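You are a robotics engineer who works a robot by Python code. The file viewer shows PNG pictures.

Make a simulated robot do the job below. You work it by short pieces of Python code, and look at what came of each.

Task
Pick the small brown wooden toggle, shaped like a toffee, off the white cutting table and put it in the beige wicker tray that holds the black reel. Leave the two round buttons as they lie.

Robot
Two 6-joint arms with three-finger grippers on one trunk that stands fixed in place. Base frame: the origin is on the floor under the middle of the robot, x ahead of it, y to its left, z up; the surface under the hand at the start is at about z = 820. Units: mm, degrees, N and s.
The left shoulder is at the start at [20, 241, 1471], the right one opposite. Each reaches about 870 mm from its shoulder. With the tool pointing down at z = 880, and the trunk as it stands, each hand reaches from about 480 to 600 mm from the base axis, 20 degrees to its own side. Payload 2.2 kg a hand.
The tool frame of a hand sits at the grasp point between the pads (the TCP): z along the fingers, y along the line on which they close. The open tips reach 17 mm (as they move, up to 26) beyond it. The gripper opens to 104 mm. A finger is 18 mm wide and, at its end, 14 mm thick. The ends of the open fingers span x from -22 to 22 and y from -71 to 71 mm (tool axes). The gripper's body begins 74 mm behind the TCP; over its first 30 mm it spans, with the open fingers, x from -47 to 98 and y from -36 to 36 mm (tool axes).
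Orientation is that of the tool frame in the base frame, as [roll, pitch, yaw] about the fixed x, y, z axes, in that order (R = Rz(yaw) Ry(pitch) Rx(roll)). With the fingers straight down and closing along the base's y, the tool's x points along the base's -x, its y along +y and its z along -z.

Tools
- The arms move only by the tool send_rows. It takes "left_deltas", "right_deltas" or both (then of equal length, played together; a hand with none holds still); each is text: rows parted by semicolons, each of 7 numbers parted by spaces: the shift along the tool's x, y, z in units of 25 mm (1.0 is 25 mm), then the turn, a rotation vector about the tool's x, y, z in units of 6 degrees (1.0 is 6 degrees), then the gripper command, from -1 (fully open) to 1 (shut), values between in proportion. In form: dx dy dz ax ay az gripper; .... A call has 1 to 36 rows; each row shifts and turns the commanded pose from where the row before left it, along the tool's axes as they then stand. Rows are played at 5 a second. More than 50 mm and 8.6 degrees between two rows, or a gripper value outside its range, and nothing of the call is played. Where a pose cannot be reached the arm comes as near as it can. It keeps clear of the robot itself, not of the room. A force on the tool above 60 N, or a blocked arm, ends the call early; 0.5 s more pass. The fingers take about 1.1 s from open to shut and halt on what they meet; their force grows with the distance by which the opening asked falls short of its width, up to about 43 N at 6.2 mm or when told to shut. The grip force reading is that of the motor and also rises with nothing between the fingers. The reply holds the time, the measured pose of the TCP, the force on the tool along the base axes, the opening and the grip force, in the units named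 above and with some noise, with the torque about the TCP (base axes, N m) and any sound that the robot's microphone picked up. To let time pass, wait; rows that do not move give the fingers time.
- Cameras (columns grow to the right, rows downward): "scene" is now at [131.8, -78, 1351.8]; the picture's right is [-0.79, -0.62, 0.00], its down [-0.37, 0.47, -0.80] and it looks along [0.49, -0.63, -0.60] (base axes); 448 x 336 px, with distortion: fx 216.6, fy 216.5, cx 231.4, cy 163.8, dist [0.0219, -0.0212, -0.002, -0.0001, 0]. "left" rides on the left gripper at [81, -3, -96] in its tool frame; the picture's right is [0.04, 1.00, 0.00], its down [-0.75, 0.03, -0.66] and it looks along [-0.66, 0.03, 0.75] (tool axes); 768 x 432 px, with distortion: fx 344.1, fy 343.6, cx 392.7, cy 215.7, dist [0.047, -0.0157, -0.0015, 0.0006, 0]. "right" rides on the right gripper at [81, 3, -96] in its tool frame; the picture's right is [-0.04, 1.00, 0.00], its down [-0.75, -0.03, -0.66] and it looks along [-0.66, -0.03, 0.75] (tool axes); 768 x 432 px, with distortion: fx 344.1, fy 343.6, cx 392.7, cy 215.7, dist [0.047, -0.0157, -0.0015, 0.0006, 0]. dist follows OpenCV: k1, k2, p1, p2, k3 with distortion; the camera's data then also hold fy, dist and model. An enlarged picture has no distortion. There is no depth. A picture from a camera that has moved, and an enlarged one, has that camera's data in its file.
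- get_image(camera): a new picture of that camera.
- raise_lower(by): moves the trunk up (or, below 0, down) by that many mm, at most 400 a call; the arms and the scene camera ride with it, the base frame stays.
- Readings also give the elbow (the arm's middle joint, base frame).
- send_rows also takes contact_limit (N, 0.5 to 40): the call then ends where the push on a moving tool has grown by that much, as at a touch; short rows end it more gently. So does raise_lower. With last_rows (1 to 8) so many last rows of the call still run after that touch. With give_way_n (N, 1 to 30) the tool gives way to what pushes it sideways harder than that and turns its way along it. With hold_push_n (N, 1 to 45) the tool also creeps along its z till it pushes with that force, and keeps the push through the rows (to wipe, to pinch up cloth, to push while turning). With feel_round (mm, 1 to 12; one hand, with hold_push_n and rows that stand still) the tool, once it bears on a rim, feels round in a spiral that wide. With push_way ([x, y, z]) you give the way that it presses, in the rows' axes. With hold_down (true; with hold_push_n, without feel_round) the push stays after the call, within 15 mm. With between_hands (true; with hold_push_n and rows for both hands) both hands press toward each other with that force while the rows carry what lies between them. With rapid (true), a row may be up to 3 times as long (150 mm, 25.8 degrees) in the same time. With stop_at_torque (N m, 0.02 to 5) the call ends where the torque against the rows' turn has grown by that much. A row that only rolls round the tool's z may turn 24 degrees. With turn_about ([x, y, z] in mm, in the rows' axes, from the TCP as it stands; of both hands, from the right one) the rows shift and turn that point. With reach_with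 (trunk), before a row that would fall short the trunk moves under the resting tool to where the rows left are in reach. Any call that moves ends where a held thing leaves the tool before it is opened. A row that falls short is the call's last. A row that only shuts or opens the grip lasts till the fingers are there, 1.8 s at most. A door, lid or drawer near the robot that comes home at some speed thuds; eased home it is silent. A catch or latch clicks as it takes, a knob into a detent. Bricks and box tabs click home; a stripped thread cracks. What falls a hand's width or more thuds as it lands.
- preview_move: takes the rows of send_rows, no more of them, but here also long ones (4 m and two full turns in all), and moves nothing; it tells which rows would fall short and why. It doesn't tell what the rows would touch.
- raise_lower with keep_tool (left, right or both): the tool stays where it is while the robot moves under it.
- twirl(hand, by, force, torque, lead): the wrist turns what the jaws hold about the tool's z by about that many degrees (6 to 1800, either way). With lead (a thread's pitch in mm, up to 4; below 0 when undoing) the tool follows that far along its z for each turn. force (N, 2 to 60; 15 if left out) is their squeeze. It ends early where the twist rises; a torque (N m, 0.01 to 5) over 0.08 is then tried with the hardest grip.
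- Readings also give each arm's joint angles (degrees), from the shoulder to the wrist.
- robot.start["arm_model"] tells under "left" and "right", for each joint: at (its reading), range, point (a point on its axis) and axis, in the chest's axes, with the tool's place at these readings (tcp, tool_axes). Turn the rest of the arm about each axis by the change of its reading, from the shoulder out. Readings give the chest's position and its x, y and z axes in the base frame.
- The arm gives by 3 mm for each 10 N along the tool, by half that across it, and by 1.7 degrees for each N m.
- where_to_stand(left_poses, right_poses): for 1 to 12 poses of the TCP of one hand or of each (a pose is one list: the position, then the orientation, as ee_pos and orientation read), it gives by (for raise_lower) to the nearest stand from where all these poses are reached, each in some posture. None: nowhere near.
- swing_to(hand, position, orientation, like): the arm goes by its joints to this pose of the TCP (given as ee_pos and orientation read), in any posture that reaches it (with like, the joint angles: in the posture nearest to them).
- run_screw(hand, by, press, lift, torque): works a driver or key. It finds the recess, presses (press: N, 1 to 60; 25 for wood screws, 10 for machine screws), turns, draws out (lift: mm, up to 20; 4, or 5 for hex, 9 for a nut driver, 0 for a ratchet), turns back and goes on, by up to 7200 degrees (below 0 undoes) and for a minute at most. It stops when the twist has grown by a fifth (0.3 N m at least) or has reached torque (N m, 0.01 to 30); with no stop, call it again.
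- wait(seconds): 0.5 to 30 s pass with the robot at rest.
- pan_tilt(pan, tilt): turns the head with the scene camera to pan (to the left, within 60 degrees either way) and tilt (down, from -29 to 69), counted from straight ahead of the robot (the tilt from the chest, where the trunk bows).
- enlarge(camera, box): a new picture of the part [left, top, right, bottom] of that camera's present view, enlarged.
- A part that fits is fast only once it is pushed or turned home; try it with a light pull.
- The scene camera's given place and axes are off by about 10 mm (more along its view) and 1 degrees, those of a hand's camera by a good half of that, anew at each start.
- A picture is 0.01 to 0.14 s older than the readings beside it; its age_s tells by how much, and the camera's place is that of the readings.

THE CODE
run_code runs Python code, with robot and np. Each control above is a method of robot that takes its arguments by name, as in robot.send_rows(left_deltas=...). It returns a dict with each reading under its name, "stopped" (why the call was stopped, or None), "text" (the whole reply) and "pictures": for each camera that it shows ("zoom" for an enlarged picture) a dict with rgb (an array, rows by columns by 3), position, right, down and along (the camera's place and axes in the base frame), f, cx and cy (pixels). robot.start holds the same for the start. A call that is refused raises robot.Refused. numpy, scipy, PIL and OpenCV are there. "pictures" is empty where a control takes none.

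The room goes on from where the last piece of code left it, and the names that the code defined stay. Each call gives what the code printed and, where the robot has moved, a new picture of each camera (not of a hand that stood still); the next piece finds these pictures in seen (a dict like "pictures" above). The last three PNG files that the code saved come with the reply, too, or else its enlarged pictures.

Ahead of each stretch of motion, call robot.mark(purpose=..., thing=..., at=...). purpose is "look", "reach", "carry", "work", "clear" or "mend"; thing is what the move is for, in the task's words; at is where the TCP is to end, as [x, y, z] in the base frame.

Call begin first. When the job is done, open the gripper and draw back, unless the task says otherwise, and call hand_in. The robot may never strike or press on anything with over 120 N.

Request:
begin()

```text
The code runs in /workdir/runs/start0.
clock: 0.0
left_ee_pos: [617.4, 240.4, 1043.3]
left_orientation: [-180.0, 0.1, 180.0]
left_wrist_force: [0.6, -1.0, -0.3]
left_moment: [0.01, 0.02, 0.03]
left_finger_gap: 104.0
left_finger_force: 0.1
left_joint angles: [48.3, 0.0, 0.0, 45.8, 0.0, -94.0, 0.0]
left_elbow: [295.5, 241.8, 1262.8]
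right_ee_pos: [394.9, -437.1, 1093.1]
right_orientation: [180.0, 0.0, -180.0]
right_wrist_force: [0.3, 0.4, 0.3]
right_moment: [0.0, 0.02, -0.01]
right_finger_gap: 104.1
right_finger_force: 0.0
right_joint angles: [-56.2, 138.3, 0.0, 104.3, 117.9, -24.7, 23.2]
right_elbow: [250.5, -470.4, 1590.2]
trunk travel left (down, up): [-662.0, 79.0]
chest position: [-0.2, 0.6, 1470.1]
chest axes: [[1.0, 0.0, -0.0018], [0.0, 1.0, 0.0001], [0.0018, -0.0001, 1.0]]
head pan, tilt: [-51.9, 37.1]
at 0 s; pictures: scene, right, left
```

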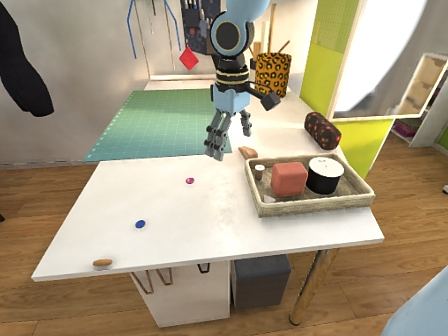

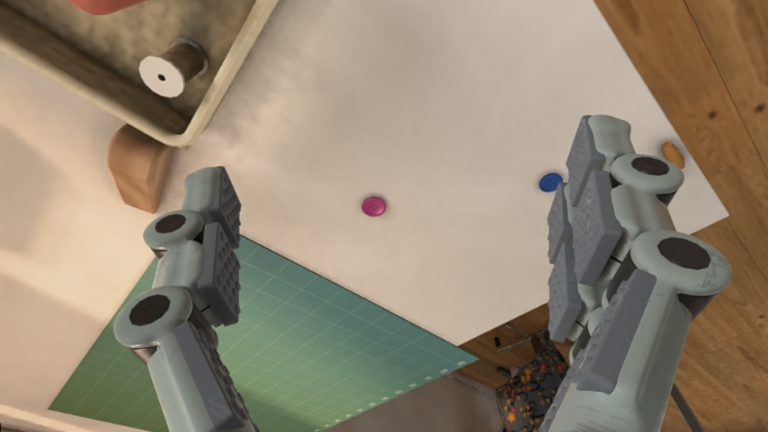

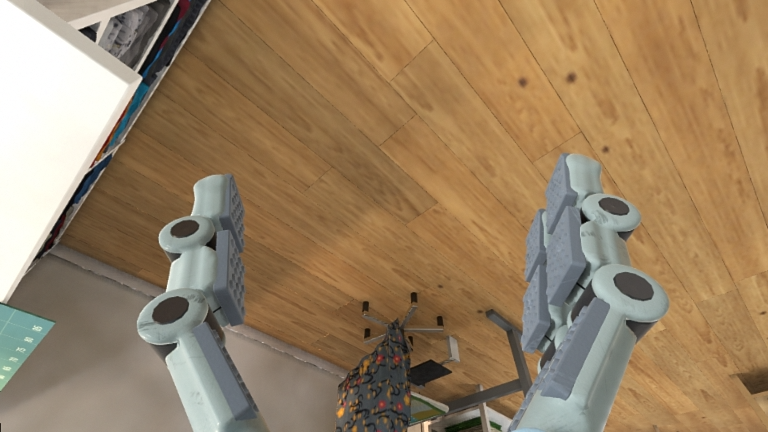

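```python
from PIL import Image
import cv2
S=robot.start
print(S.keys())
for k,p in S['pictures'].items():
    print(k,{a:(b if a!='rgb' else b.shape) for a,b in p.items()})
print(S['arm_model'])
z1=robot.enlarge(camera='scene',box=[66,236,140,292])
z2=robot.enlarge(camera='scene',box=[225,125,385,245])
z3=robot.enlarge(camera='right',box=[610,115,738,187])
for z in (z1,z2,z3):
    print(z['text']); print({a:(b if a!='rgb' else b.shape) for a,b in z['pictures']['zoom'].items()})
```

```text
dict_keys(['stopped', 'text', 'clock', 'left_ee_pos', 'left_orientation', 'left_wrist_force', 'left_moment', 'left_finger_gap', 'left_finger_force', 'left_joint angles', 'left_elbow', 'right_ee_pos', 'right_orientation', 'right_wrist_force', 'right_moment', 'right_finger_gap', 'right_finger_force', 'right_joint angles', 'right_elbow', 'trunk travel left (down, up)', 'chest position', 'chest axes', 'head pan, tilt', 'pictures', 'arm_model'])
scene {'position': array([ 131.8,  -78. , 1351.8]), 'right': array([-7.870e-01, -6.169e-01,  3.000e-04]), 'down': array([-0.3722,  0.4744, -0.7978]), 'along': array([ 0.4921, -0.628 , -0.6029]), 'f': 216.6, 'cx': 231.4, 'cy': 163.8, 'fy': 216.5, 'dist': array([ 0.0219, -0.0212, -0.002 , -0.0001,  0.    ]), 'model': 'radial', 'age_s': 0.056, 'rgb': (336, 448, 3)}
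right {'position': array([ 313.3, -434.6, 1189.2]), 'right': array([ 4.030e-02,  9.992e-01, -9.000e-04]), 'down': array([ 0.7545, -0.0299,  0.6556]), 'along': array([ 0.6551, -0.0272, -0.7551]), 'f': 344.1, 'cx': 392.7, 'cy': 215.7, 'fy': 343.6, 'dist': array([ 0.047 , -0.0157, -0.0015,  0.0006,  0.    ]), 'model': 'radial', 'age_s': 0.045, 'rgb': (432, 768, 3)}
left {'position': array([ 533.4,  237. , 1141.4]), 'right': array([-3.790e-02,  9.993e-01,  6.000e-04]), 'down': array([0.7534, 0.0282, 0.657 ]), 'along': array([ 0.6566,  0.0253, -0.7538]), 'f': 344.1, 'cx': 392.7, 'cy': 215.7, 'fy': 343.6, 'dist': array([ 0.047 , -0.0157, -0.0015,  0.0006,  0.    ]), 'model': 'radial', 'age_s': 0.037, 'rgb': (432, 768, 3)}
{'left': {'at': [48.32, -0.01, 0.0, 45.8, -0.03, -94.04, -0.02], 'range': [[-66.0, 170.0], [-23.0, 147.0], [0.0, 0.0], [2.0, 144.0], [-164.0, 164.0], [-115.0, 115.0], [-172.0, 172.0]], 'point': [[19.3, 170.4, 0.2], [19.3, 241.3, 0.2], [96.3, 241.3, -68.2], [296.0, 241.2, -205.2], [399.3, 241.2, -228.2], [614.1, 241.2, -212.6], [614.2, 241.2, -267.6]], 'axis': [[0.0, -1.0, 0.0001], [0.6647, 0.0001, 0.7471], [0.0, 0.0, 0.0], [-0.0002, -1.0, 0.0003], [-0.9974, 0.0002, -0.0722], [-0.0001, -1.0, -0.0002], [-0.0017, -0.0002, 1.0]], 'slides': [False, False, False, False, False, False, False], 'tcp': [614.5, 241.2, -424.8], 'tool_axes': [[-1.0, 0.0005, -0.0017], [0.0005, 1.0, 0.0002], [0.0017, 0.0002, -1.0]]}, 'right': {'at': [-56.16, 138.29, 0.0, 104.34, 117.91, -24.74, 23.22], 'range': [[-66.0, 170.0], [-23.0, 147.0], [0.0, 0.0], [2.0, 144.0], [-164.0, 164.0], [-115.0, 115.0], [-172.0, 172.0]], 'point': [[19.3, -170.1, 0.3], [19.3, -241.0, 0.3], [83.2, -309.5, 43.1], [249.0, -469.4, 117.8], [310.7, -472.3, 31.8], [393.9, -436.8, -163.7], [394.0, -436.8, -218.7]], 'axis':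 [[0.0, -1.0, 0.0001], [-0.5573, 0.0001, 0.8303], [0.0, 0.0, 0.0], [0.5525, 0.7465, 0.3707], [0.3864, 0.1647, -0.9075], [0.3941, -0.9191, 0.0009], [0.0018, -0.0002, -1.0]], 'slides': [False, False, False, False, False, False, False], 'tcp': [394.3, -436.9, -375.8], 'tool_axes': [[-1.0, 0.0003, -0.0018], [0.0003, 1.0, -0.0002], [0.0018, -0.0002, -1.0]]}}
5.88 times; it has an f, cx and cy of its own
{'position': array([ 131.8,  -78. , 1351.8]), 'right': array([-7.870e-01, -6.169e-01,  3.000e-04]), 'down': array([-0.3722,  0.4744, -0.7978]), 'along': array([ 0.4921, -0.628 , -0.6029]), 'f': 1273.4, 'cx': 977.8, 'cy': -424.1, 'age_s': 0.056, 'rgb': (333, 448, 3)}
2.77 times; it has an f, cx and cy of its own
{'position': array([ 131.8,  -78. , 1351.8]), 'right': array([-7.870e-01, -6.169e-01,  3.000e-04]), 'down': array([-0.3722,  0.4744, -0.7978]), 'along': array([ 0.4921, -0.628 , -0.6029]), 'f': 600.9, 'cx': 20.5, 'cy': 107.3, 'age_s': 0.056, 'rgb': (333, 448, 3)}
6.11 times; it has an f, cx and cy of its own
{'position': array([ 313.3, -434.6, 1189.2]), 'right': array([ 4.030e-02,  9.992e-01, -9.000e-04]), 'down': array([ 0.7545, -0.0299,  0.6556]), 'along': array([ 0.6551, -0.0272, -0.7551]), 'f': 2102.0, 'cx': -1287.9, 'cy': 602.3, 'age_s': 0.045, 'rgb': (435, 768, 3)}
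at 0 s; pictures: 002_zoom.png, 003_zoom.png, 004_zoom.png
```

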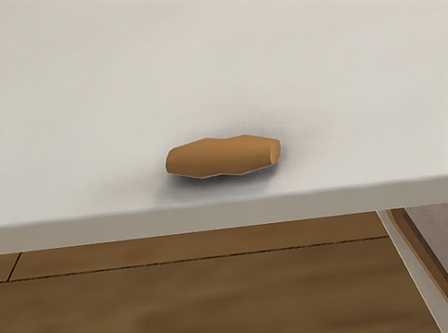

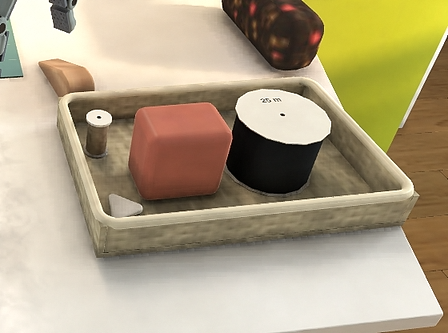

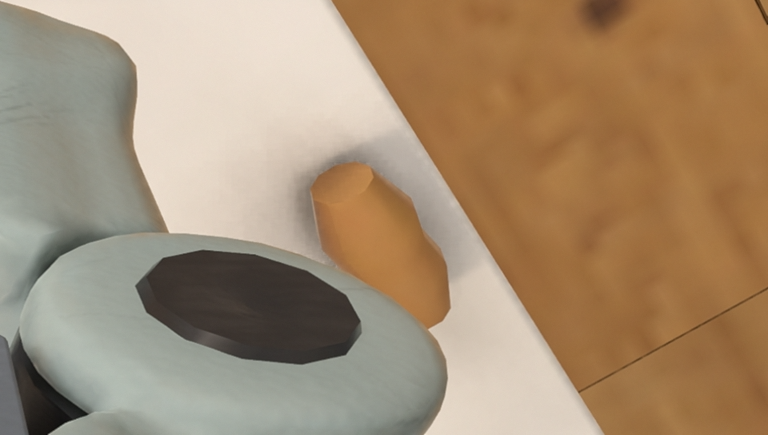

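```python
def ray(p,u,v):
    if 'dist' in p:
        K=np.array([[p['f'],0,p['cx']],[0,p.get('fy',p['f']),p['cy']],[0,0,1]])
        x,y=cv2.undistortPoints(np.array([[[u,v]]],float),K,np.array(p['dist']))[0,0]
    else: x,y=(u-p['cx'])/p['f'],(v-p['cy'])/p['f']
    d=x*np.array(p['right'])+y*np.array(p['down'])+np.array(p['along'])
    return np.array(p['position']),d/np.linalg.norm(d)
def onz(p,u,v,z):
    o,d=ray(p,u,v); return o+d*(z-o[2])/d[2]
def tri(*rs):
    A=np.zeros((3,3));b=np.zeros(3)
    for o,d in rs:
        M=np.eye(3)-np.outer(d,d);A+=M;b+=M@o
    x=np.linalg.solve(A,b)
    return x.round(1),[round(float(np.linalg.norm(np.cross(x-o,d))),1) for o,d in rs]
def proj(p,X):
    X=np.atleast_2d(X)-p['position']
    c=np.stack([X@p['right'],X@p['down'],X@p['along']],1)
    K=np.array([[p['f'],0,p['cx']],[0,p.get('fy',p['f']),p['cy']],[0,0,1]])
    return cv2.projectPoints(c,np.zeros(3),np.zeros(3),K,np.array(p.get('dist',np.zeros(5))))[0][:,0]
np.set_printoptions(suppress=True,precision=1)
sc=S['pictures']['scene'];rc=S['pictures']['right']
Z1,Z2,Z3=[z['pictures']['zoom'] for z in (z1,z2,z3)]
print('pink',tri(ray(sc,190,180.6),ray(rc,373.5,206)))
print('blue',tri(ray(sc,140,224),ray(rc,551,182)))
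print('corner',tri(ray(sc,32,277),ray(rc,729,214)))
print('toggle end',tri(ray(Z1,275,152),ray(Z3,342,183)))
print('small reel top',tri(ray(Z2,99,117),ray(rc,161.5,77)))
for z in (820,827):
  print(z,'tog scene',onz(Z1,167,163,z),onz(Z1,275,152,z),'hand',onz(Z3,342,183,z),onz(Z3,425,310,z))
  print('edge',onz(Z1,0,226,z),onz(Z1,447,175,z),onz(Z3,332,0,z),onz(Z3,603,434,z))
for z in (850,860,870):
  print(z,'tray',[onz(Z2,*q,z) for q in ((62,97),(97,226),(414,190),(312,78))], onz(rc,182,142,z))
Image.fromarray(sc['rgb']).resize((1344,1008),Image.LANCZOS).save('s.png')
```

```text
pink (array([ 644.6, -476.7,  790. ]), [4.2, 4.2])
blue (array([ 597.3, -233.1,  810.6]), [5.2, 5.2])
corner (array([659.1,  21.6, 817. ]), [5.1, 5.1])
toggle end (array([ 541.7, -118.7,  821.8]), [5.5, 5.5])
small reel top (array([ 431.6, -649.6,  855.7]), [11.2, 11.2])
820 tog scene [581.8 -87.  820. ] [ 550.  -118.2  820. ] hand [ 536.4 -120.8  820. ] [567.4 -89.7 820. ]
edge [608.8 -31.7 820. ] [ 482.4 -158.3  820. ] [ 497.2 -140.6  820. ] [601.5 -35.4 820. ]
827 tog scene [575.9 -86.9 827. ] [ 544.5 -117.7  827. ] hand [ 532.2 -126.7  827. ] [562.6 -96.3 827. ]
edge [602.6 -32.4 827. ] [ 477.8 -157.2  827. ] [ 493.7 -146.2  827. ] [596. -43. 827.]
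850 tray [array([ 510. , -656.1,  850. ]), array([ 341.9, -482.4,  850. ]), array([  79.3, -758.8,  850. ]), array([ 246.1, -923.8,  850. ])] [ 492.7 -671.4  850. ]
860 tray [array([ 502.5, -644.5,  860. ]), array([ 337.7, -474.3,  860. ]), array([  80.4, -745.2,  860. ]), array([ 243.9, -906.9,  860. ])] [ 487.4 -664.4  860. ]
870 tray [array([ 495., -633.,  870.]), array([ 333.5, -466.3,  870. ]), array([  81.4, -731.7,  870. ]), array([ 241.6, -890.1,  870. ])] [ 482.1 -657.4  870. ]
at 0 s; pictures: s.png
```

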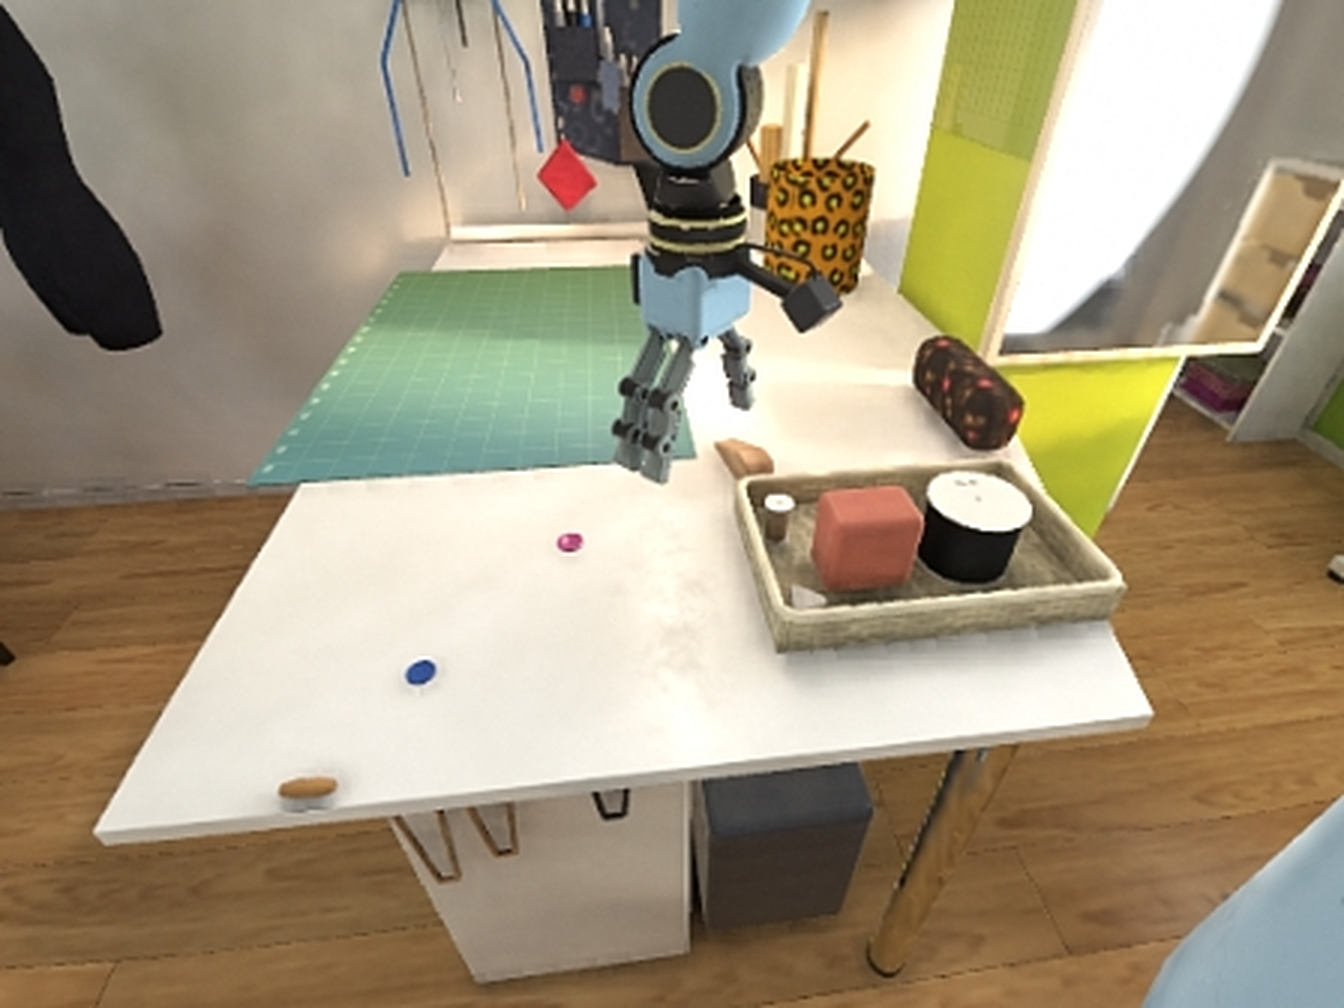

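```python
z4=robot.enlarge(camera='scene',box=[236,146,326,222])
z5=robot.enlarge(camera='scene',box=[295,146,385,222])
z6=robot.enlarge(camera='right',box=[0,0,320,180])
Z4,Z5,Z6=[z['pictures']['zoom'] for z in (z4,z5,z6)]
for nm,q in dict(blockFL=(140,199),blockFR=(218,193),blockBL=(128,168),reelsmall=(96,154),chalk=(124,207),blackfront=(275,194),blackleft=(228,168),blackright=(311,180)).items():
    print(nm,onz(Z2,*q,826))
```

```text
blockFL [ 334.1 -570.2  826. ]
blockFR [ 264.1 -637.9  826. ]
blockBL [ 373.2 -609.2  826. ]
reelsmall [ 419.9 -606.8  826. ]
chalk [ 342.6 -546.8  826. ]
blackfront [ 208.8 -679.2  826. ]
blackleft [ 272.4 -688.2  826. ]
blackright [ 181.9 -731.3  826. ]
at 0 s; pictures: 005_zoom.png, 006_zoom.png, 007_zoom.png
```

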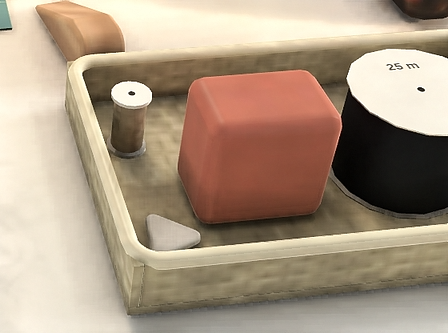

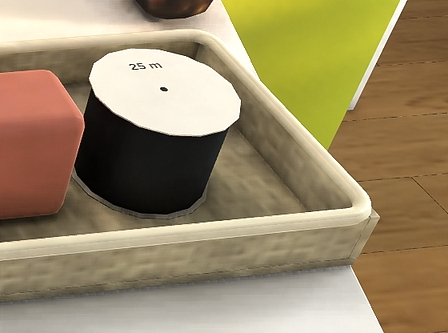

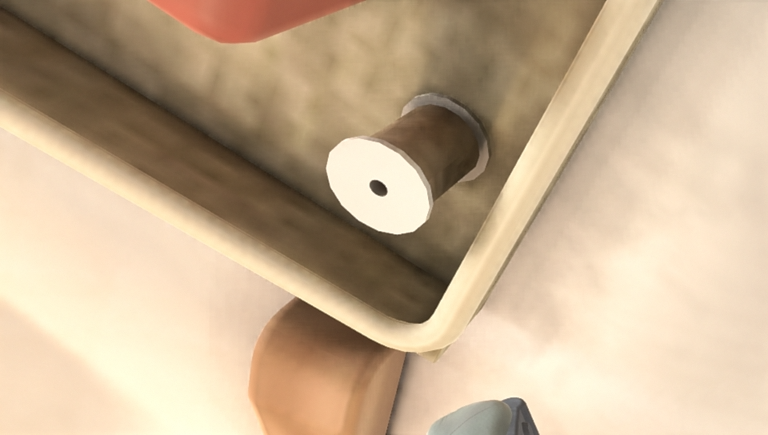

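```python
from scipy.spatial.transform import Rotation as Rot
# rim height from the near corner: bottom and top
b=onz(Z4,130,314,820); print('bottom corner',b)
for z in (860,870,880,890): print(z,onz(Z4,135,262,z))
O=np.array([333,-466.]);a=np.array([-.69,-.724]);bb=np.array([.724,-.69])
def T(P): return np.array([(P[:2]-O)@a,(P[:2]-O)@bb]).round(0)
for nm,(p,u,v,z) in dict(rimFL=(Z4,135,262,870),rimBL=(Z4,76,60,870),rimBR=(Z5,203,31,870),rimFR=(Z5,373,215,870),blockFL=(Z4,200,226,826),blockFR=(Z4,322,216,826),blockBL=(Z4,178,176,826),small=(Z4,128,149,826),small2=(Z6,446,138,826),chalk1=(Z4,148,216,832),chalk2=(Z4,200,238,832),chalk3=(Z4,150,248,832),blackL=(Z5,74,170,826),blackF=(Z5,150,219,826),blackR=(Z5,205,195,826),rimBL2=(Z6,435,350,870),blk=(Z6,225,42,900)).items():
    P=onz(p,u,v,z);print(nm,P,T(P))
def ori(yaw): return [180,0,((180+yaw+180)%360)-180]
for pose in ([553,-105,835]+ori(45),[553,-105,950]+ori(45),[385,-565,845]+ori(45),[385,-565,845]+ori(-45),[150,-760,845]+ori(45),[150,-760,845]+ori(-45),[290,-570,845]+ori(-45)):
    print(pose,robot.where_to_stand(right_poses=[pose])['text'])
```

```text
bottom corner [ 329.3 -468.9  820. ]
860 [ 335.5 -479.4  860. ]
870 [ 331.4 -471.2  870. ]
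880 [ 327.3 -463.   880. ]
890 [ 323.1 -454.9  890. ]
rimFL [ 331.4 -471.2  870. ] [5. 2.]
rimBL [ 494.3 -636.3  870. ] [ 12. 234.]
rimBR [ 246.8 -886.3  870. ] [364. 228.]
rimFR [  79.2 -724.9  870. ] [363.  -5.]
blockFL [ 329.9 -568.6  826. ] [76. 69.]
blockFR [ 261.1 -636.1  826. ] [173.  65.]
blockBL [ 371.2 -606.9  826. ] [ 76. 125.]
small [ 420.7 -609.9  826. ] [ 44. 163.]
small2 [ 413.9 -638.6  826. ] [ 69. 178.]
chalk1 [ 364.  -547.8  832. ] [38. 79.]
chalk2 [ 321.7 -552.1  832. ] [70. 51.]
chalk3 [ 345.7 -520.6  832. ] [31. 47.]
blackL [ 276.3 -690.4  826. ] [202. 114.]
blackF [ 208.2 -673.6  826. ] [236.  53.]
blackR [ 183.3 -726.5  826. ] [292.  71.]
rimBL2 [ 486.5 -654.7  870. ] [ 31. 241.]
blk [ 363.3 -652.8  900. ] [114. 151.]
[553, -105, 835, 180, 0, -135] by: None
[553, -105, 950, 180, 0, -135] by: None
[385, -565, 845, 180, 0, -135] by: -200.0
[385, -565, 845, 180, 0, 135] by: -200.0
[150, -760, 845, 180, 0, -135] by: -100.0
[150, -760, 845, 180, 0, 135] by: -100.0
[290, -570, 845, 180, 0, 135] by: -100.0
at 0 s; pictures: scene
```

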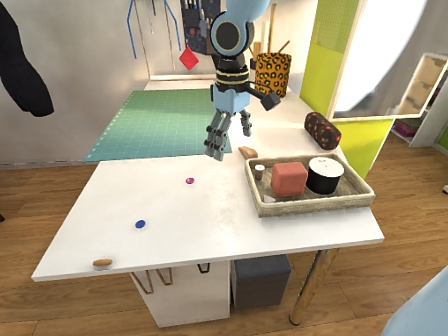

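```python
from scipy.optimize import least_squares
AM=S['arm_model']
def fk(q,h='right',links=False):
    m=AM[h];R=np.eye(3);t=np.zeros(3);pts=[]
    for i in range(7):
        p=np.array(m['point'][i]);pts.append(R@p+t)
        ax=np.array(m['axis'][i])
        if np.linalg.norm(ax)<.5: continue
        Ri=Rot.from_rotvec(ax/np.linalg.norm(ax)*np.radians(q[i]-m['at'][i])).as_matrix()
        t=t+R@(p-Ri@p);R=R@Ri
    P=R@np.array(m['tcp'])+t; Rt=R@np.array(m['tool_axes']).T
    return (P,Rt,pts) if links else (P,Rt)
idx=[0,1,3,4,5,6]
def ik(P,R,cz,q0,h='right'):
    m=AM[h];lo=np.array(m['range'])[idx,0];hi=np.array(m['range'])[idx,1]
    def full(x):
        q=np.zeros(7);q[idx]=x;return q
    def f(x):
        p,r=fk(full(x),h);return np.r_[p+[0,0,cz]-P,5*np.degrees(Rot.from_matrix(r@R.T).as_rotvec())]
    s=least_squares(f,np.clip(np.array(q0)[idx],lo+.01,hi-.01),bounds=(lo,hi),max_nfev=60)
    return full(s.x),np.linalg.norm(s.fun)
def Rm(o): return Rot.from_euler('xyz',o,degrees=True).as_matrix()
def sols(P,R,cz,h='right',n=12):
    rng=np.random.default_rng(0);out=[];best=1e9
    for k in range(n):
        q0=AM[h]['at'] if k==0 else [rng.uniform(*r) for r in AM[h]['range']]
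        q,e=ik(np.array(P,float),R,cz,q0,h);best=min(best,e)
        if e<1 and not any(np.abs(q-o).max()<2 for o in out): out.append(q)
    return out,best
import time;t0=time.time()
for cz in (1470,1370,1270):
    for P in ([553,-105,835],[553,-105,950],[385,-565,845],[150,-760,845]):
        print(cz,P,sols(P,Rm(ori(45)),cz,n=8))
print(time.time()-t0)
```

```text
1470 [553, -105, 835] ([], np.float64(27.461787151168984))
1470 [553, -105, 950] ([array([ 37.2, -13.5,   0. ,  46.2, -10.7, -84.4, -35.7])], np.float64(6.435655279041321e-13))
1470 [385, -565, 845] ([array([ 18.6,  32.5,   0. ,  40.9,  33.7, -66.7, -71.3]), array([  18.6,   32.5,    0. ,   40.9, -146.3,   66.7,  108.7])], np.float64(1.7297357701804525e-13))
1470 [150, -760, 845] ([], np.float64(11.457754082286394))
1370 [553, -105, 835] ([array([ 38.3, -13.1,   0. ,  41.7, -10.4, -80.9, -35.1])], np.float64(8.512945901971557e-13))
1370 [553, -105, 950] ([array([  36.4,  -15.7,    0. ,   65.3,  -12.9, -102.5,  -38.4])], np.float64(6.525750781430578e-13))
1370 [385, -565, 845] ([array([  8.7,  41.6,   0. ,  68.4,  41.4, -82.5, -59.3]), array([   8.7,   41.6,    0. ,   68.4, -138.6,   82.5,  120.7])], np.float64(2.4070870689316686e-13))
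1370 [150, -760, 845] ([array([-27.8,  67.4,   0. ,  52. ,  91.3, -54.8, -89.1]), array([-27.8,  67.4,   0. ,  52. , -88.7,  54.8,  90.9])], np.float64(2.651329200178058e-13))
1270 [553, -105, 835] ([array([  36.1,  -15.4,    0. ,   63.2,  -12.6, -100.1,  -38. ])], np.float64(7.498831577150501e-13))
1270 [553, -105, 950] ([], np.float64(8.823053026566768))
1270 [385, -565, 845] ([array([  5.8,  52.4,   0. ,  83.6,  52.1, -91.9, -50.1]), array([   5.8,   52.4,    0. ,   83.6, -128. ,   91.9,  129.9])], np.float64(3.675908612429507e-13))
1270 [150, -760, 845] ([], np.float64(32.13883806381961))
5.017306089401245
at 0 s; pictures: none, as the robot has not moved
```

```python
def state(r,h='right'): return np.array(r[h+'_ee_pos'],float),Rm(r[h+'_orientation'])
def rows_from(P,R,way):
    out=[]
    for P2,R2,g in way:
        d=R.T@(np.array(P2)-P)/25; w=np.degrees(Rot.from_matrix(R.T@R2).as_rotvec())/6
        out.append(' '.join('%.4f'%v for v in (*d,*w,g)));P,R=np.array(P2,float),R2
    return '; '.join(out)
P0,R0=state(S)
print(robot.preview_move(right_deltas=rows_from(P0,R0,[([553,-105,950],Rm(ori(45)),-1),([553,-105,835],Rm(ori(45)),-1)]))['text'])
def RR(yaw,ly=0,lx=0): return Rm(ori(yaw))@Rot.from_euler('y',ly,degrees=True).as_matrix()@Rot.from_euler('x',lx,degrees=True).as_matrix()
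for ly in (0,-5,-10,-15,-20,-30):
  for lx in (0,-5,-10):
    R=RR(45,ly,lx);o=list(Rot.from_matrix(R).as_euler('xyz',degrees=True))
    print(ly,lx,R[:,2].round(2).tolist(),robot.where_to_stand(right_poses=[[553,-105,838]+o])['text'],ik(np.array([553,-105,838]),R,1370,[38,-13,0,42,-10,-80,-35]))
```

```text
right hand would fall short: row 1, 2 (row 1: joint 2 at its end (1 is at the shoulder); short by 358.0 mm and 40.0 degrees; the last pose is in reach with the trunk moved by -50.0 mm; with reach_with the robot looks for a place from which the rows are in reach)
0 0 [-0.0, 0.0, -1.0] by: None (array([ 38. , -13.2,   0. ,  42.7, -10.4, -81.6, -35.3]), np.float64(6.842035018774998e-13))
0 -5 [-0.06, 0.06, -1.0] by: -200.0 (array([ 41.6, -11.5,   0. ,  36.7,  -4.6, -81.9, -36.3]), np.float64(6.560341290456767e-12))
0 -10 [-0.12, 0.12, -0.98] by: -200.0 (array([ 46.6,  -9.9,   0. ,  27.5,   1.2, -80.6, -37.6]), np.float64(4.968399412380599e-13))
-5 0 [0.06, 0.06, -1.0] by: -100.0 (array([ 33.8, -12.5,   0. ,  50.1,  -7.3, -80.7, -37.4]), np.float64(1.3112049709495464e-11))
-5 -5 [-0.0, 0.12, -0.99] by: -200.0 (array([ 36.8, -10.8,   0. ,  45.2,  -1.6, -81.8, -38.5]), np.float64(1.055240108240481e-12))
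-5 -10 [-0.06, 0.18, -0.98] by: -200.0 (array([ 40.5,  -9.2,   0. ,  38.7,   4. , -82. , -39.9]), np.float64(2.863986393255029e-13))
-10 0 [0.12, 0.12, -0.98] by: -100.0 (array([ 30.2, -11.6,   0. ,  55.9,  -3.7, -78.9, -39.3]), np.float64(3.702385368414874e-13))
-10 -5 [0.06, 0.18, -0.98] by: -200.0 (array([ 33. ,  -9.9,   0. ,  51.5,   2. , -80.5, -40.6]), np.float64(7.40157965574317e-13))
-10 -10 [-0.0, 0.24, -0.97] by: -200.0 (array([ 36.3,  -8.3,   0. ,  45.9,   7.5, -81.5, -42.1]), np.float64(6.800441584377713e-13))
-15 0 [0.18, 0.18, -0.97] by: -100.0 (array([ 27.1, -10.6,   0. ,  60.4,   0.3, -76.5, -41.1]), np.float64(7.804893913620884e-13))
-15 -5 [0.12, 0.24, -0.96] by: -300.0 (array([ 29.8,  -8.9,   0. ,  56.4,   6. , -78.5, -42.5]), np.float64(3.4499692355719404e-13))
-15 -10 [0.06, 0.3, -0.95] by: -300.0 (array([ 32.8,  -7.3,   0. ,  51.3,  11.4, -80. , -44.2]), np.float64(2.4895345467266814e-13))
-20 0 [0.24, 0.24, -0.94] by: -100.0 (array([ 24.3,  -9.6,   0. ,  64. ,   4.8, -73.7, -42.9]), np.float64(1.4912649998273022e-13))
-20 -5 [0.18, 0.3, -0.94] by: -300.0 (array([ 27. ,  -7.8,   0. ,  60.2,  10.4, -76. , -44.5]), np.float64(1.5141272475927757e-12))
-20 -10 [0.12, 0.36, -0.93] by: -300.0 (array([ 29.9,  -6.2,   0. ,  55.4,  15.8, -77.8, -46.3]), np.float64(3.025778514041739e-13))
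-30 0 [0.35, 0.35, -0.87] by: -200.0 (array([ 19.6,  -7.2,   0. ,  68.8,  14.7, -67. , -47.1]), np.float64(4.266184119885422e-13))
-30 -5 [0.29, 0.41, -0.86] by: -200.0 (array([ 22.2,  -5.5,   0. ,  65.2,  20.3, -69.8, -49.2]), np.float64(2.1689187903302325e-13))
-30 -10 [0.23, 0.47, -0.85] by: -300.0 (array([ 25. ,  -3.9,   0. ,  60.6,  25.5, -72.3, -51.5]), np.float64(6.605110405864834e-13))
at 0 s; pictures: scene
```

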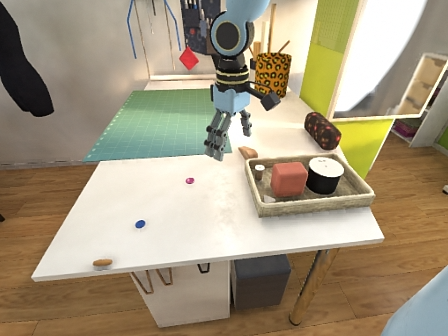

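```python
qa=np.array(AM['right']['at'])
Ph=[545,-113,1085]
qb,e=ik(np.array(Ph),RR(45,-4),1470,[38,-13,0,42,-10,-80,-35]);print(qb,e)
for s in np.linspace(0,1,11):
    p,r,pts=fk(qa+(qb-qa)*s,links=True);print(round(s,1),p+[0,0,1470],r[:,2].round(2).tolist(),pts[3]+[0,0,1470])
def W(u,v,z): return np.r_[O+u*a+v*bb,z]
for cz in (1350,1320,1290):
  for P in (W(150,185,845),W(190,42,845),W(150,185,980)):
    for yaw in (-45,45,135):
        print(cz,P,yaw,ik(P,RR(yaw),cz,[8,41,0,68,41,-82,-20-yaw]))
```

```text
[  33.8  -15.3    0.    76.5  -10.7 -107.7  -40.3] 4.532498007105053e-13
0.0 [ 394.3 -436.9 1094.2] [0.0, -0.0, -1.0] [ 249.  -469.4 1587.8]
0.1 [ 398.4 -507.  1119.4] [0.09, -0.03, -1.0] [ 176.8 -529.1 1574.9]
0.2 [ 389.  -565.  1123.7] [0.17, -0.07, -0.98] [ 107.3 -568.2 1533. ]
0.3 [ 375.3 -602.8 1105.8] [0.21, -0.1, -0.97] [  52.4 -584.  1467.1]
0.4 [ 367.5 -613.9 1069.6] [0.23, -0.12, -0.97] [  21.  -575.3 1386.6]
0.5 [ 373.5 -593.6 1024.3] [0.22, -0.12, -0.97] [  17.5 -542.7 1303.8]
0.6 [ 397.1 -540.9  982.8] [0.2, -0.1, -0.97] [  40.7 -488.6 1231.6]
0.7 [ 436.  -458.6  959.4] [0.16, -0.06, -0.98] [  84.6 -416.8 1181.2]
0.8 [ 482.1 -353.2  965.8] [0.12, -0.01, -0.99] [ 138.8 -332.4 1160.3]
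0.9 [ 523.  -234.4 1008. ] [0.08, 0.03, -1.0] [ 191.  -241.6 1171.5]
1.0 [ 545. -113. 1085.] [0.05, 0.05, -1.0] [ 228.8 -150.7 1212.1]
1350 [ 363.4 -702.2  845. ] -45 (array([ 24. ,  48.5,   0. ,  36.6,  44.9, -75.9,   6.7]), np.float64(1.7391473493331705e-12))
1350 [ 363.4 -702.2  845. ] 45 (array([ 24. ,  48.5,   0. ,  36.6,  44.9, -75.9, -83.3]), np.float64(1.5543640983607481e-12))
1350 [ 363.4 -702.2  845. ] 135 (array([  22.6,   48.8,    0. ,   38.6,   45.5,  -76.1, -172. ]), np.float64(2.542130169559823))
1350 [ 232.3 -632.5  845. ] -45 (array([-34.6,  72.9,   0. ,  83.4,  77.4, -53.8,  37.2]), np.float64(3.8882932590173777e-13))
1350 [ 232.3 -632.5  845. ] 45 (array([-34.6,  72.9,   0. ,  83.4,  77.4, -53.7, -52.8]), np.float64(2.8785136903022845e-13))
1350 [ 232.3 -632.5  845. ] 135 (array([ -34.6,   72.9,    0. ,   83.4,   77.4,  -53.7, -142.8]), np.float64(2.206073529115017e-13))
1350 [ 363.4 -702.2  980. ] -45 (array([ 13.8,  62.9,   0. ,  62.2,  59.9, -90.3,  20.5]), np.float64(8.957779723555745e-13))
1350 [ 363.4 -702.2  980. ] 45 (array([ 13.7,  63. ,   0. ,  62.2,  59.9, -90.3, -69.5]), np.float64(1.3133673193193492e-12))
1350 [ 363.4 -702.2  980. ] 135 (array([  13.8,   62.9,    0. ,   62.2,   59.9,  -90.3, -159.6]), np.float64(3.583977507794314e-13))
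1320 [ 363.4 -702.2  845. ] -45 (array([ 19.9,  51.7,   0. ,  45.2,  48.5, -80.3,  10.9]), np.float64(4.289707431716406e-13))
1320 [ 363.4 -702.2  845. ] 45 (array([ 19.8,  51.7,   0. ,  45.3,  48.5, -80.3, -79.1]), np.float64(3.9752220999152635e-13))
1320 [ 363.4 -702.2  845. ] 135 (array([  19.9,   51.7,    0. ,   45.2,   48.5,  -80.3, -169.1]), np.float64(3.592165669241831e-13))
1320 [ 232.3 -632.5  845. ] -45 (array([-50.8,  90. ,   0. ,  86.5,  94.4, -39.8,  39.4]), np.float64(5.731560526662919))
1320 [ 232.3 -632.5  845. ] 45 (array([-50.8,  90. ,   0. ,  86.5,  94.4, -39.8, -50.6]), np.float64(5.783193482956919))
1320 [ 232.3 -632.5  845. ] 135 (array([ -50.8,   90. ,    0. ,   86.5,   94.4,  -39.8, -140.6]), np.float64(5.755586085283328))
1320 [ 363.4 -702.2  980. ] -45 (array([ 13.5,  66. ,   0. ,  65. ,  62.8, -92.5,  22.3]), np.float64(4.584984156181961e-13))
1320 [ 363.4 -702.2  980. ] 45 (array([ 13.4,  66.1,   0. ,  65. ,  62.9, -92.5, -67.7]), np.float64(3.025525507826195e-13))
1320 [ 363.4 -702.2  980. ] 135 (array([  13.5,   66.1,    0. ,   65. ,   62.8,  -92.5, -157.8]), np.float64(3.2103708598042297e-13))
1290 [ 363.4 -702.2  845. ] -45 (array([ 17.2,  54.9,   0. ,  51.6,  51.8, -83.7,  14.3]), np.float64(1.063053826682886e-12))
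1290 [ 363.4 -702.2  845. ] 45 (array([ 17.1,  54.9,   0. ,  51.6,  51.8, -83.7, -75.7]), np.float64(8.70111359618621e-13))
1290 [ 363.4 -702.2  845. ] 135 (array([  17.2,   54.9,    0. ,   51.6,   51.8,  -83.7, -165.8]), np.float64(5.368630140203628e-13))
1290 [ 232.3 -632.5  845. ] -45 (array([-46.5,  90. ,   0. ,  85.7,  95. , -46.1,  38.4]), np.float64(25.522747945939564))
1290 [ 232.3 -632.5  845. ] 45 (array([-46.5,  90. ,   0. ,  85.7,  95. , -46.1, -51.6]), np.float64(25.57924201610053))
1290 [ 232.3 -632.5  845. ] 135 (array([ -46.5,   90. ,    0. ,   85.6,   95. ,  -46.1, -141.6]), np.float64(25.548882027428462))
1290 [ 363.4 -702.2  980. ] -45 (array([ 13.8,  68.9,   0. ,  67.2,  65.4, -94.9,  23.7]), np.float64(5.765769421350904e-13))
1290 [ 363.4 -702.2  980. ] 45 (array([ 13.8,  69. ,   0. ,  67.2,  65.5, -94.9, -66.3]), np.float64(3.9646845292273666e-13))
1290 [ 363.4 -702.2  980. ] 135 (array([  13.8,   68.9,    0. ,   67.1,   65.4,  -94.9, -156.3]), np.float64(2.6742327800890185e-13))
at 0 s; pictures: none, as the robot has not moved
```

```python
def eul(R): return [float(v) for v in Rot.from_matrix(R).as_euler('xyz',degrees=True)]
Ph=[549,-109,1060]
qb,e=ik(np.array(Ph),RR(45,-2),1470,[38,-13,0,42,-10,-80,-35]);print(qb,e)
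robot.mark(purpose='reach',thing='small brown wooden toggle',at=[549,-109,930])
r=robot.swing_to(hand='right',position=Ph,orientation=eul(RR(45,-2)),like=[float(v) for v in qb])
print(r['text'])
if r['stopped'] is None and np.linalg.norm(np.array(r['right_ee_pos'])-Ph)<10:
    r=robot.raise_lower(by=-130);print(r['text'])
```

```text
[  34.6  -15.4    0.    70.4  -11.8 -104.1  -39.4] 2.514730696489199e-13
Traceback (most recent call last):
  File "code8", line 6, in <module>
    r=robot.swing_to(hand='right',position=Ph,orientation=eul(RR(45,-2)),like=[float(v) for v in qb])
Refused: it found no way there; nothing moved
at 0 s; pictures: scene
```

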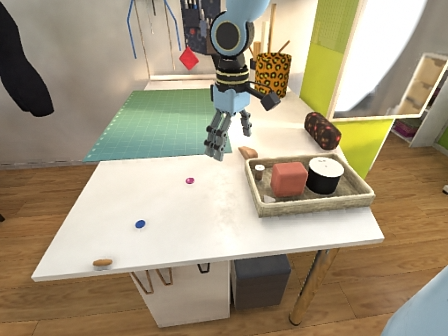

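```python
def chk(Ph,R,qa=qa,cz=1470,show=False):
    qb,e=ik(np.array(Ph),R,cz,[38,-13,0,42,-10,-80,-35])
    ps=np.array([fk(qa+(qb-qa)*s)[0]+[0,0,cz] for s in np.linspace(0,1,41)])
    d=ps[-1]-ps[0];t=np.clip((ps-ps[0])@d/(d@d),0,1)
    dev=np.linalg.norm(ps-ps[0]-t[:,None]*d,axis=1).max()
    print(Ph,qb,round(e,1),'min',ps[ps[:,2].argmin()],'sink',round(min(ps[0,2],ps[-1,2])-ps[:,2].min()),'dev',round(dev))
    return qb
for z in (930,950,980,1010):
    for ly in (0,-15,-30):
        R=RR(45,ly);print(ly,end=' ');chk((np.array([553,-105,835])-R[:,2]*(z-835)/-R[2,2]).round(),R)
for P in ([520,-200,980],[500,-250,980],[480,-300,990]):
    chk(P,RR(45,-5))
```

```text
0 [ 553. -105.  930.] [ 38.7 -13.    0.   40.1 -10.3 -79.7 -34.9] 0.0 min [ 467.9 -415.8  846.7] sink 83 dev 292
-15 [ 535. -123.  930.] [ 23.2  -9.1   0.   65.5   1.7 -77.7 -42.4] 0.0 min [ 463.2 -361.8  874.6] sink 55 dev 210
-30 [ 514. -144.  930.] [ 12.2  -2.9   0.   78.1  19.1 -69.4 -48.4] 0.0 min [ 454.4 -324.9  896.3] sink 34 dev 165
0 [ 553. -105.  950.] [ 37.2 -13.5   0.   46.2 -10.7 -84.4 -35.7] 0.0 min [ 469.5 -405.1  861.6] sink 88 dev 273
-15 [ 531. -127.  950.] [ 22.   -9.1   0.   70.9   1.6 -82.  -42.5] 0.0 min [ 461.1 -353.4  891.1] sink 59 dev 194
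-30 [ 506. -152.  950.] [ 10.6  -2.    0.   83.9  19.6 -73.4 -47.1] 0.0 min [ 448.  -318.8  914.9] sink 35 dev 150
0 [ 553. -105.  980.] [ 36.1 -14.2   0.   53.5 -11.4 -90.5 -36.6] 0.0 min [ 459.9 -425.1  883. ] sink 97 dev 250
-15 [ 526. -132.  980.] [ 21.1  -9.2   0.   77.7   1.5 -87.9 -42.4] 0.0 min [ 448.5 -369.8  914.4] sink 66 dev 174
-30 [ 494. -164.  980.] [  8.8  -0.3   0.   91.7  20.8 -79.1 -45.1] 0.0 min [ 429.4 -334.   941.8] sink 38 dev 129
0 [ 553. -105. 1010.] [ 35.8 -14.8   0.   59.2 -12.  -95.9 -37.4] 0.0 min [ 464.2 -412.3  902.7] sink 107 dev 232
-15 [ 520. -138. 1010.] [ 20.6  -9.1   0.   84.    1.6 -93.7 -42.4] 0.0 min [ 436.4 -383.8  937.2] sink 73 dev 156
-30 [ 482. -176. 1010.] [  7.5   1.8   0.   98.8  22.5 -84.3 -42.7] 0.0 min [ 412.1 -345.6  967.9] sink 42 dev 111
[520, -200, 980] [ 24.5  -3.5   0.   74.5   0.3 -95.5 -43.6] 0.0 min [ 451.5 -399.3  927.4] sink 53 dev 193
[500, -250, 980] [ 20.9   3.    0.   80.    6.4 -97.4 -44.9] 0.0 min [ 443.7 -402.8  945.1] sink 35 dev 180
[480, -300, 990] [ 17.8  10.4   0.   85.3  13.8 -99.7 -45.2] 0.0 min [ 435.8 -411.1  968.6] sink 21 dev 166
at 0 s; pictures: none, as the robot has not moved
```

```python
for P in ([500,-200,1080],[480,-220,1080],[480,-250,1080],[470,-280,1080]):
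    for ly in (-10,-15,-20):
        print(ly,end=' ');chk(P,RR(45,ly))
```

```text
-10 [500, -200, 1080] [  22.8   -2.5    0.    95.4    5.  -110.9  -42.1] 0.0 min [ 419.3 -417.1 1001.7] sink 78 dev 132
-15 [500, -200, 1080] [  20.5   -0.4    0.    98.1   10.7 -107.6  -40.7] 0.0 min [ 418.2 -407.2 1007.4] sink 73 dev 121
-20 [500, -200, 1080] [  18.3    1.9    0.   100.3   16.3 -103.7  -39.4] 0.0 min [ 416.9 -398.  1012.8] sink 67 dev 110
-10 [480, -220, 1080] [  19.7    0.9    0.   100.1    8.6 -112.5  -41.4] 0.0 min [ 403.9 -416.8 1011.1] sink 69 dev 123
-15 [480, -220, 1080] [  17.5    3.4    0.   102.5   14.7 -108.8  -39.6] 0.0 min [ 402.6 -406.9 1016.7] sink 63 dev 113
-20 [480, -220, 1080] [  15.2    5.9    0.   104.5   20.6 -104.4  -38. ] 0.0 min [ 401.3 -397.9 1022. ] sink 58 dev 103
-10 [480, -250, 1080] [  19.7    6.3    0.    99.8   14.3 -112.   -40.5] 0.0 min [ 402.6 -434.3 1023.2] sink 57 dev 122
-15 [480, -250, 1080] [  17.4    9.     0.   102.    20.5 -107.9  -38.6] 0.0 min [ 401.7 -424.6 1028.6] sink 51 dev 111
-20 [480, -250, 1080] [  15.1   11.7    0.   103.8   26.4 -103.1  -37. ] 0.0 min [ 400.9 -415.9 1033.8] sink 46 dev 102
-10 [470, -280, 1080] [  18.1   12.1    0.   101.3   20.4 -111.5  -39.2] 0.0 min [ 402.1 -432.5 1035.2] sink 45 dev 119
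-15 [470, -280, 1080] [  15.7   15.     0.   103.2   26.7 -106.8  -37.2] 0.0 min [ 401.5 -423.8 1040.4] sink 40 dev 108
-20 [470, -280, 1080] [  13.3   18.     0.   104.7   32.7 -101.4  -35.6] 0.0 min [ 401.1 -416.3 1045.3] sink 35 dev 98
at 0 s; pictures: none, as the robot has not moved
```

```python
Ph=[473,-277,1075];Rh=RR(45,-14)
qb=chk(Ph,Rh)
robot.mark(purpose='reach',thing='small brown wooden toggle',at=[553,-105,840])
r=robot.swing_to(hand='right',position=Ph,orientation=eul(Rh),like=[float(v) for v in qb])
print(r['text'])
if r['stopped'] is None and np.linalg.norm(np.array(r['right_ee_pos'])-Ph)<10:
    r=robot.raise_lower(by=-120);print(r['text'])
```

```text
[473, -277, 1075] [  16.4   13.6    0.   101.8   24.5 -107.1  -38.1] 0.0 min [ 403.5 -426.3 1034.7] sink 40 dev 112
clock: 4.4
left_ee_pos: [617.8, 240.5, 1043.3]
left_orientation: [-180.0, 0.0, 180.0]
left_wrist_force: [0.1, -0.3, -0.2]
left_moment: [0.01, 0.01, 0.01]
left_finger_gap: 104.0
left_finger_force: 0.0
left_joint angles: [48.5, 0.0, 0.0, 45.4, -0.1, -93.8, 0.0]
left_elbow: [297.3, 241.5, 1265.9]
right_ee_pos: [473.5, -276.2, 1075.4]
right_orientation: [-179.8, 14.1, -135.2]
right_wrist_force: [0.3, 0.2, 1.7]
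right_moment: [0.01, 0.03, -0.02]
right_finger_gap: 104.1
right_finger_force: 0.0
right_joint angles: [16.1, 13.6, 0.0, 102.2, 24.4, -106.9, -37.9]
right_elbow: [144.4, -322.0, 1159.2]
trunk travel left (down, up): [-662.0, 79.0]
chest position: [-0.4, 0.9, 1470.6]
chest axes: [[1.0, 0.0, -0.0017], [0.0, 1.0, -0.0001], [0.0017, 0.0001, 1.0]]
head pan, tilt: [-51.9, 37.1]
clock: 6.4
left_ee_pos: [613.5, 242.4, 924.3]
left_orientation: [-180.0, 0.1, 180.0]
left_wrist_force: [0.1, -0.5, 0.8]
left_moment: [-0.01, -0.01, 0.01]
left_finger_gap: 104.0
left_finger_force: 0.0
left_joint angles: [48.1, 0.0, 0.0, 47.3, 0.0, -94.8, 0.0]
left_elbow: [297.5, 242.8, 1140.6]
right_ee_pos: [472.7, -276.9, 955.3]
right_orientation: [-179.8, 14.2, -135.2]
right_wrist_force: [0.3, -0.4, -0.2]
right_moment: [0.0, -0.01, 0.02]
right_finger_gap: 104.1
right_finger_force: 0.1
right_joint angles: [16.3, 13.8, 0.0, 102.9, 24.7, -107.1, -37.6]
right_elbow: [140.6, -322.3, 1037.2]
trunk travel left (down, up): [-542.0, 199.0]
chest position: [2.7, -0.2, 1350.6]
chest axes: [[0.9999, 0.0, -0.0114], [0.0, 1.0, 0.0], [0.0114, 0.0, 0.9999]]
head pan, tilt: [-51.9, 37.1]
at 6 s; pictures: scene, right, left
```

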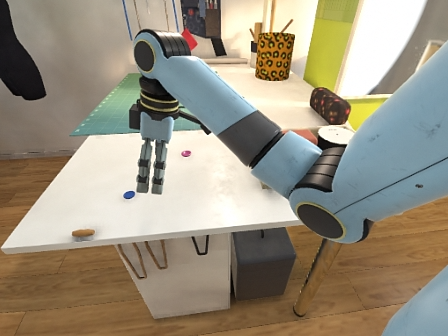

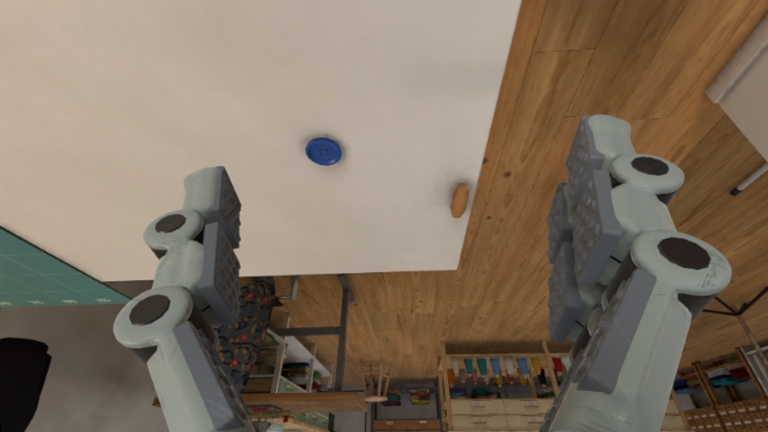

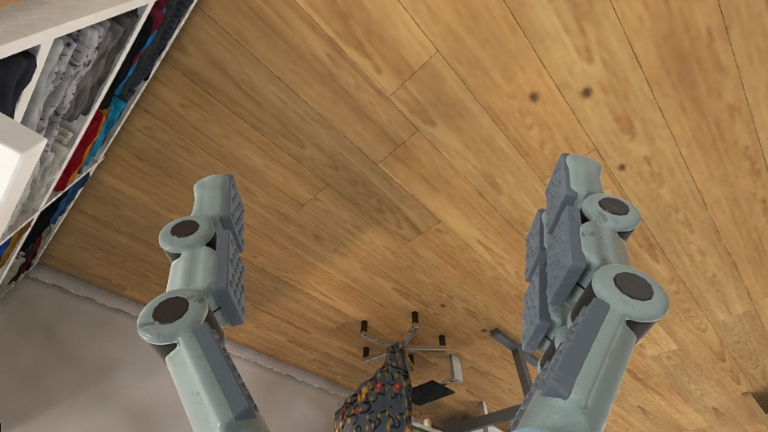

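```python
rc2=seen['right'];sc2=seen['scene']
Z7=robot.enlarge(camera='right',box=[396,164,524,236])['pictures']['zoom']
print('blue',tri(ray(rc,551,182),ray(rc2,323.5,151)))
print('corner',tri(ray(rc,729,214),ray(rc2,457,269.5)))
print('tog',onz(rc2,462,184,827),onz(rc2,456,216,827))
def path(P,R,P2,R2,g1,g2,n,ease=True):
    w=Rot.from_matrix(R.T@R2).as_rotvec();out=[]
    for k in range(1,n+1):
        s=k/n
        if ease: s=s*s*(3-2*s)
        out.append((P+(np.array(P2)-P)*s,R@Rot.from_rotvec(w*s).as_matrix(),g1+(g2-g1)*k/n))
    return out
def G(gap): return 1-2*gap/104
P,R=state(r)
print(robot.preview_move(right_deltas=rows_from(P,R,path(P,R,[550,-108,890],RR(45),-1,G(50),10)+[([550,-108,840],RR(45),G(50))]))['text'])
```

```text
blue (array([ 546.9, -269.1,  867.5]), [3.4, 3.4])
corner (array([654. ,  13.7, 818.6]), [3.2, 3.2])
tog [ 531.9 -137.8  827. ] [ 568.  -101.5  827. ]
right hand would fall short: row 8, 9, 10 (row 8: the arm would meet the robot's body; short by 14.0 mm and 1.0 degrees; the last pose is in reach with the trunk moved by 50.0 mm; with reach_with the robot looks for a place from which the rows are in reach)
at 6 s; pictures: scene, 041_zoom.png
```

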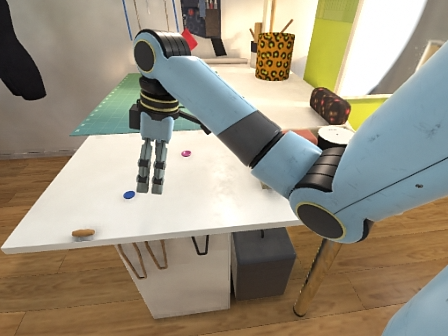

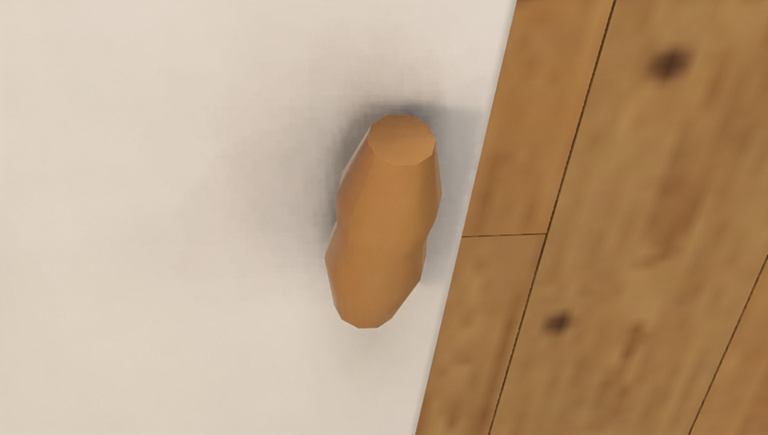

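```python
print(onz(Z7,402,140,827),onz(Z7,366,306,827))
print(tri(ray(Z7,402,140),ray(Z3,342,183)))
Tg=np.array([550,-114,840.])
for l1,l2 in ((-4,0),(-6,-3),(-8,-4),(-10,-5)):
    R1=RR(45,l1);P1=Tg-R1[:,2]*45
    print(l1,l2,robot.preview_move(right_deltas=rows_from(P,R,path(P,R,P1,R1,-1,G(50),10)+path(P1,R1,Tg+[0,5,0],RR(45,l2),G(50),G(50),5)))['text'])
```

```text
[ 534.2 -133.8  827. ] [ 566.  -102.9  827. ]
(array([553.9, -99.5, 794.7]), [2.0, 2.0])
-4 0 right hand would fall short: row 9, 10, 12 (row 9: the arm would meet the robot's body; short by 12.0 mm and 1.0 degrees; the last pose is in reach with the trunk moved by 50.0 mm; with reach_with the robot looks for a place from which the rows are in reach)
-6 -3 right hand would fall short: row 9, 10, 12 (row 9: the arm would meet the robot's body; short by 10.0 mm and 0.0 degrees; the last pose is in reach with the trunk moved by 50.0 mm; with reach_with the robot looks for a place from which the rows are in reach)
-8 -4 right hand would fall short: row 9, 10, 12, 13 (row 9: the arm would meet the robot's body; short by 7.0 mm and 0.0 degrees; the last pose is in reach with the trunk moved by 50.0 mm; with reach_with the robot looks for a place from which the rows are in reach)
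-10 -5 right hand would fall short: row 9, 10, 11, 12, 13, 14, 15 (row 9: the arm would meet the robot's body; short by 4.0 mm and 0.0 degrees; the last pose is in reach with the trunk moved by 50.0 mm; with reach_with the robot looks for a place from which the rows are in reach)
at 6 s; pictures: scene
```

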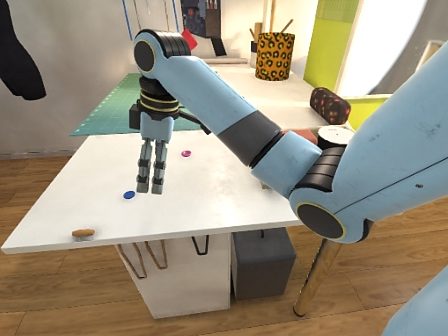

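```python
ax=np.array([.7071,.7071,0])
for back,x1,x2 in ((20,0,0),(15,-3,-2),(10,-5,-3),(0,-5,-3)):
    R1=RR(45,0,x1);P1=Tg+[0,0,40]-ax*back
    print(back,x1,x2,robot.preview_move(right_deltas=rows_from(P,R,path(P,R,P1,R1,-1,G(50),10)+path(P1,R1,Tg+[0,5,0],RR(45,0,x2),G(50),G(50),5)))['text'])
```

```text
20 0 0 right hand would fall short: row 9, 10, 11, 12 (row 9: the arm would meet the robot's body; short by 10.0 mm and 1.0 degrees; the last pose is in reach with the trunk moved by 50.0 mm; with reach_with the robot looks for a place from which the rows are in reach)
15 -3 -2 every row is in reach
10 -5 -3 every row is in reach
0 -5 -3 every row is in reach
at 6 s; pictures: scene
```

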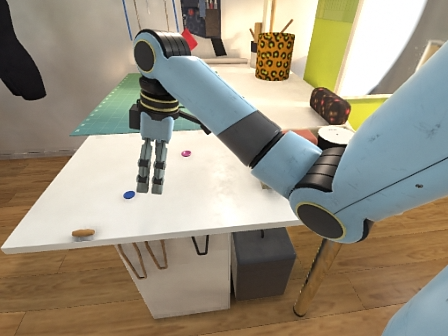

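```python
R1=RR(45,0,-5);P1=Tg+[0,0,42]-ax*8
robot.mark(purpose='reach',thing='small brown wooden toggle',at=[float(v) for v in P1])
r=robot.send_rows(right_deltas=rows_from(P,R,path(P,R,P1,R1,-1,G(46),10)));print(r['text'])
```

```text
clock: 8.7
left_ee_pos: [614.4, 242.0, 923.6]
left_orientation: [-180.0, 0.1, 180.0]
left_wrist_force: [-0.8, 0.2, -0.5]
left_moment: [-0.01, 0.01, 0.01]
left_finger_gap: 104.0
left_finger_force: 0.0
left_joint angles: [48.1, 0.0, 0.0, 47.3, 0.0, -94.8, 0.0]
left_elbow: [297.5, 242.8, 1140.6]
right_ee_pos: [543.8, -117.5, 879.9]
right_orientation: [174.9, -0.1, -134.9]
right_wrist_force: [1.0, -0.1, -0.1]
right_moment: [-0.04, -0.03, -0.03]
right_finger_gap: 45.5
right_finger_force: 0.0
right_joint angles: [35.8, -11.9, 0.0, 59.5, -5.9, -98.4, -38.7]
right_elbow: [240.0, -168.4, 1092.3]
right joints allow a turn about the tool's z of: [210.0, -130.0]
trunk travel left (down, up): [-542.0, 199.0]
chest position: [3.0, -0.1, 1350.5]
chest axes: [[0.9999, 0.0, -0.0117], [0.0, 1.0, -0.0001], [0.0117, 0.0001, 0.9999]]
head pan, tilt: [-51.9, 37.1]
at 9 s; pictures: scene, right
```

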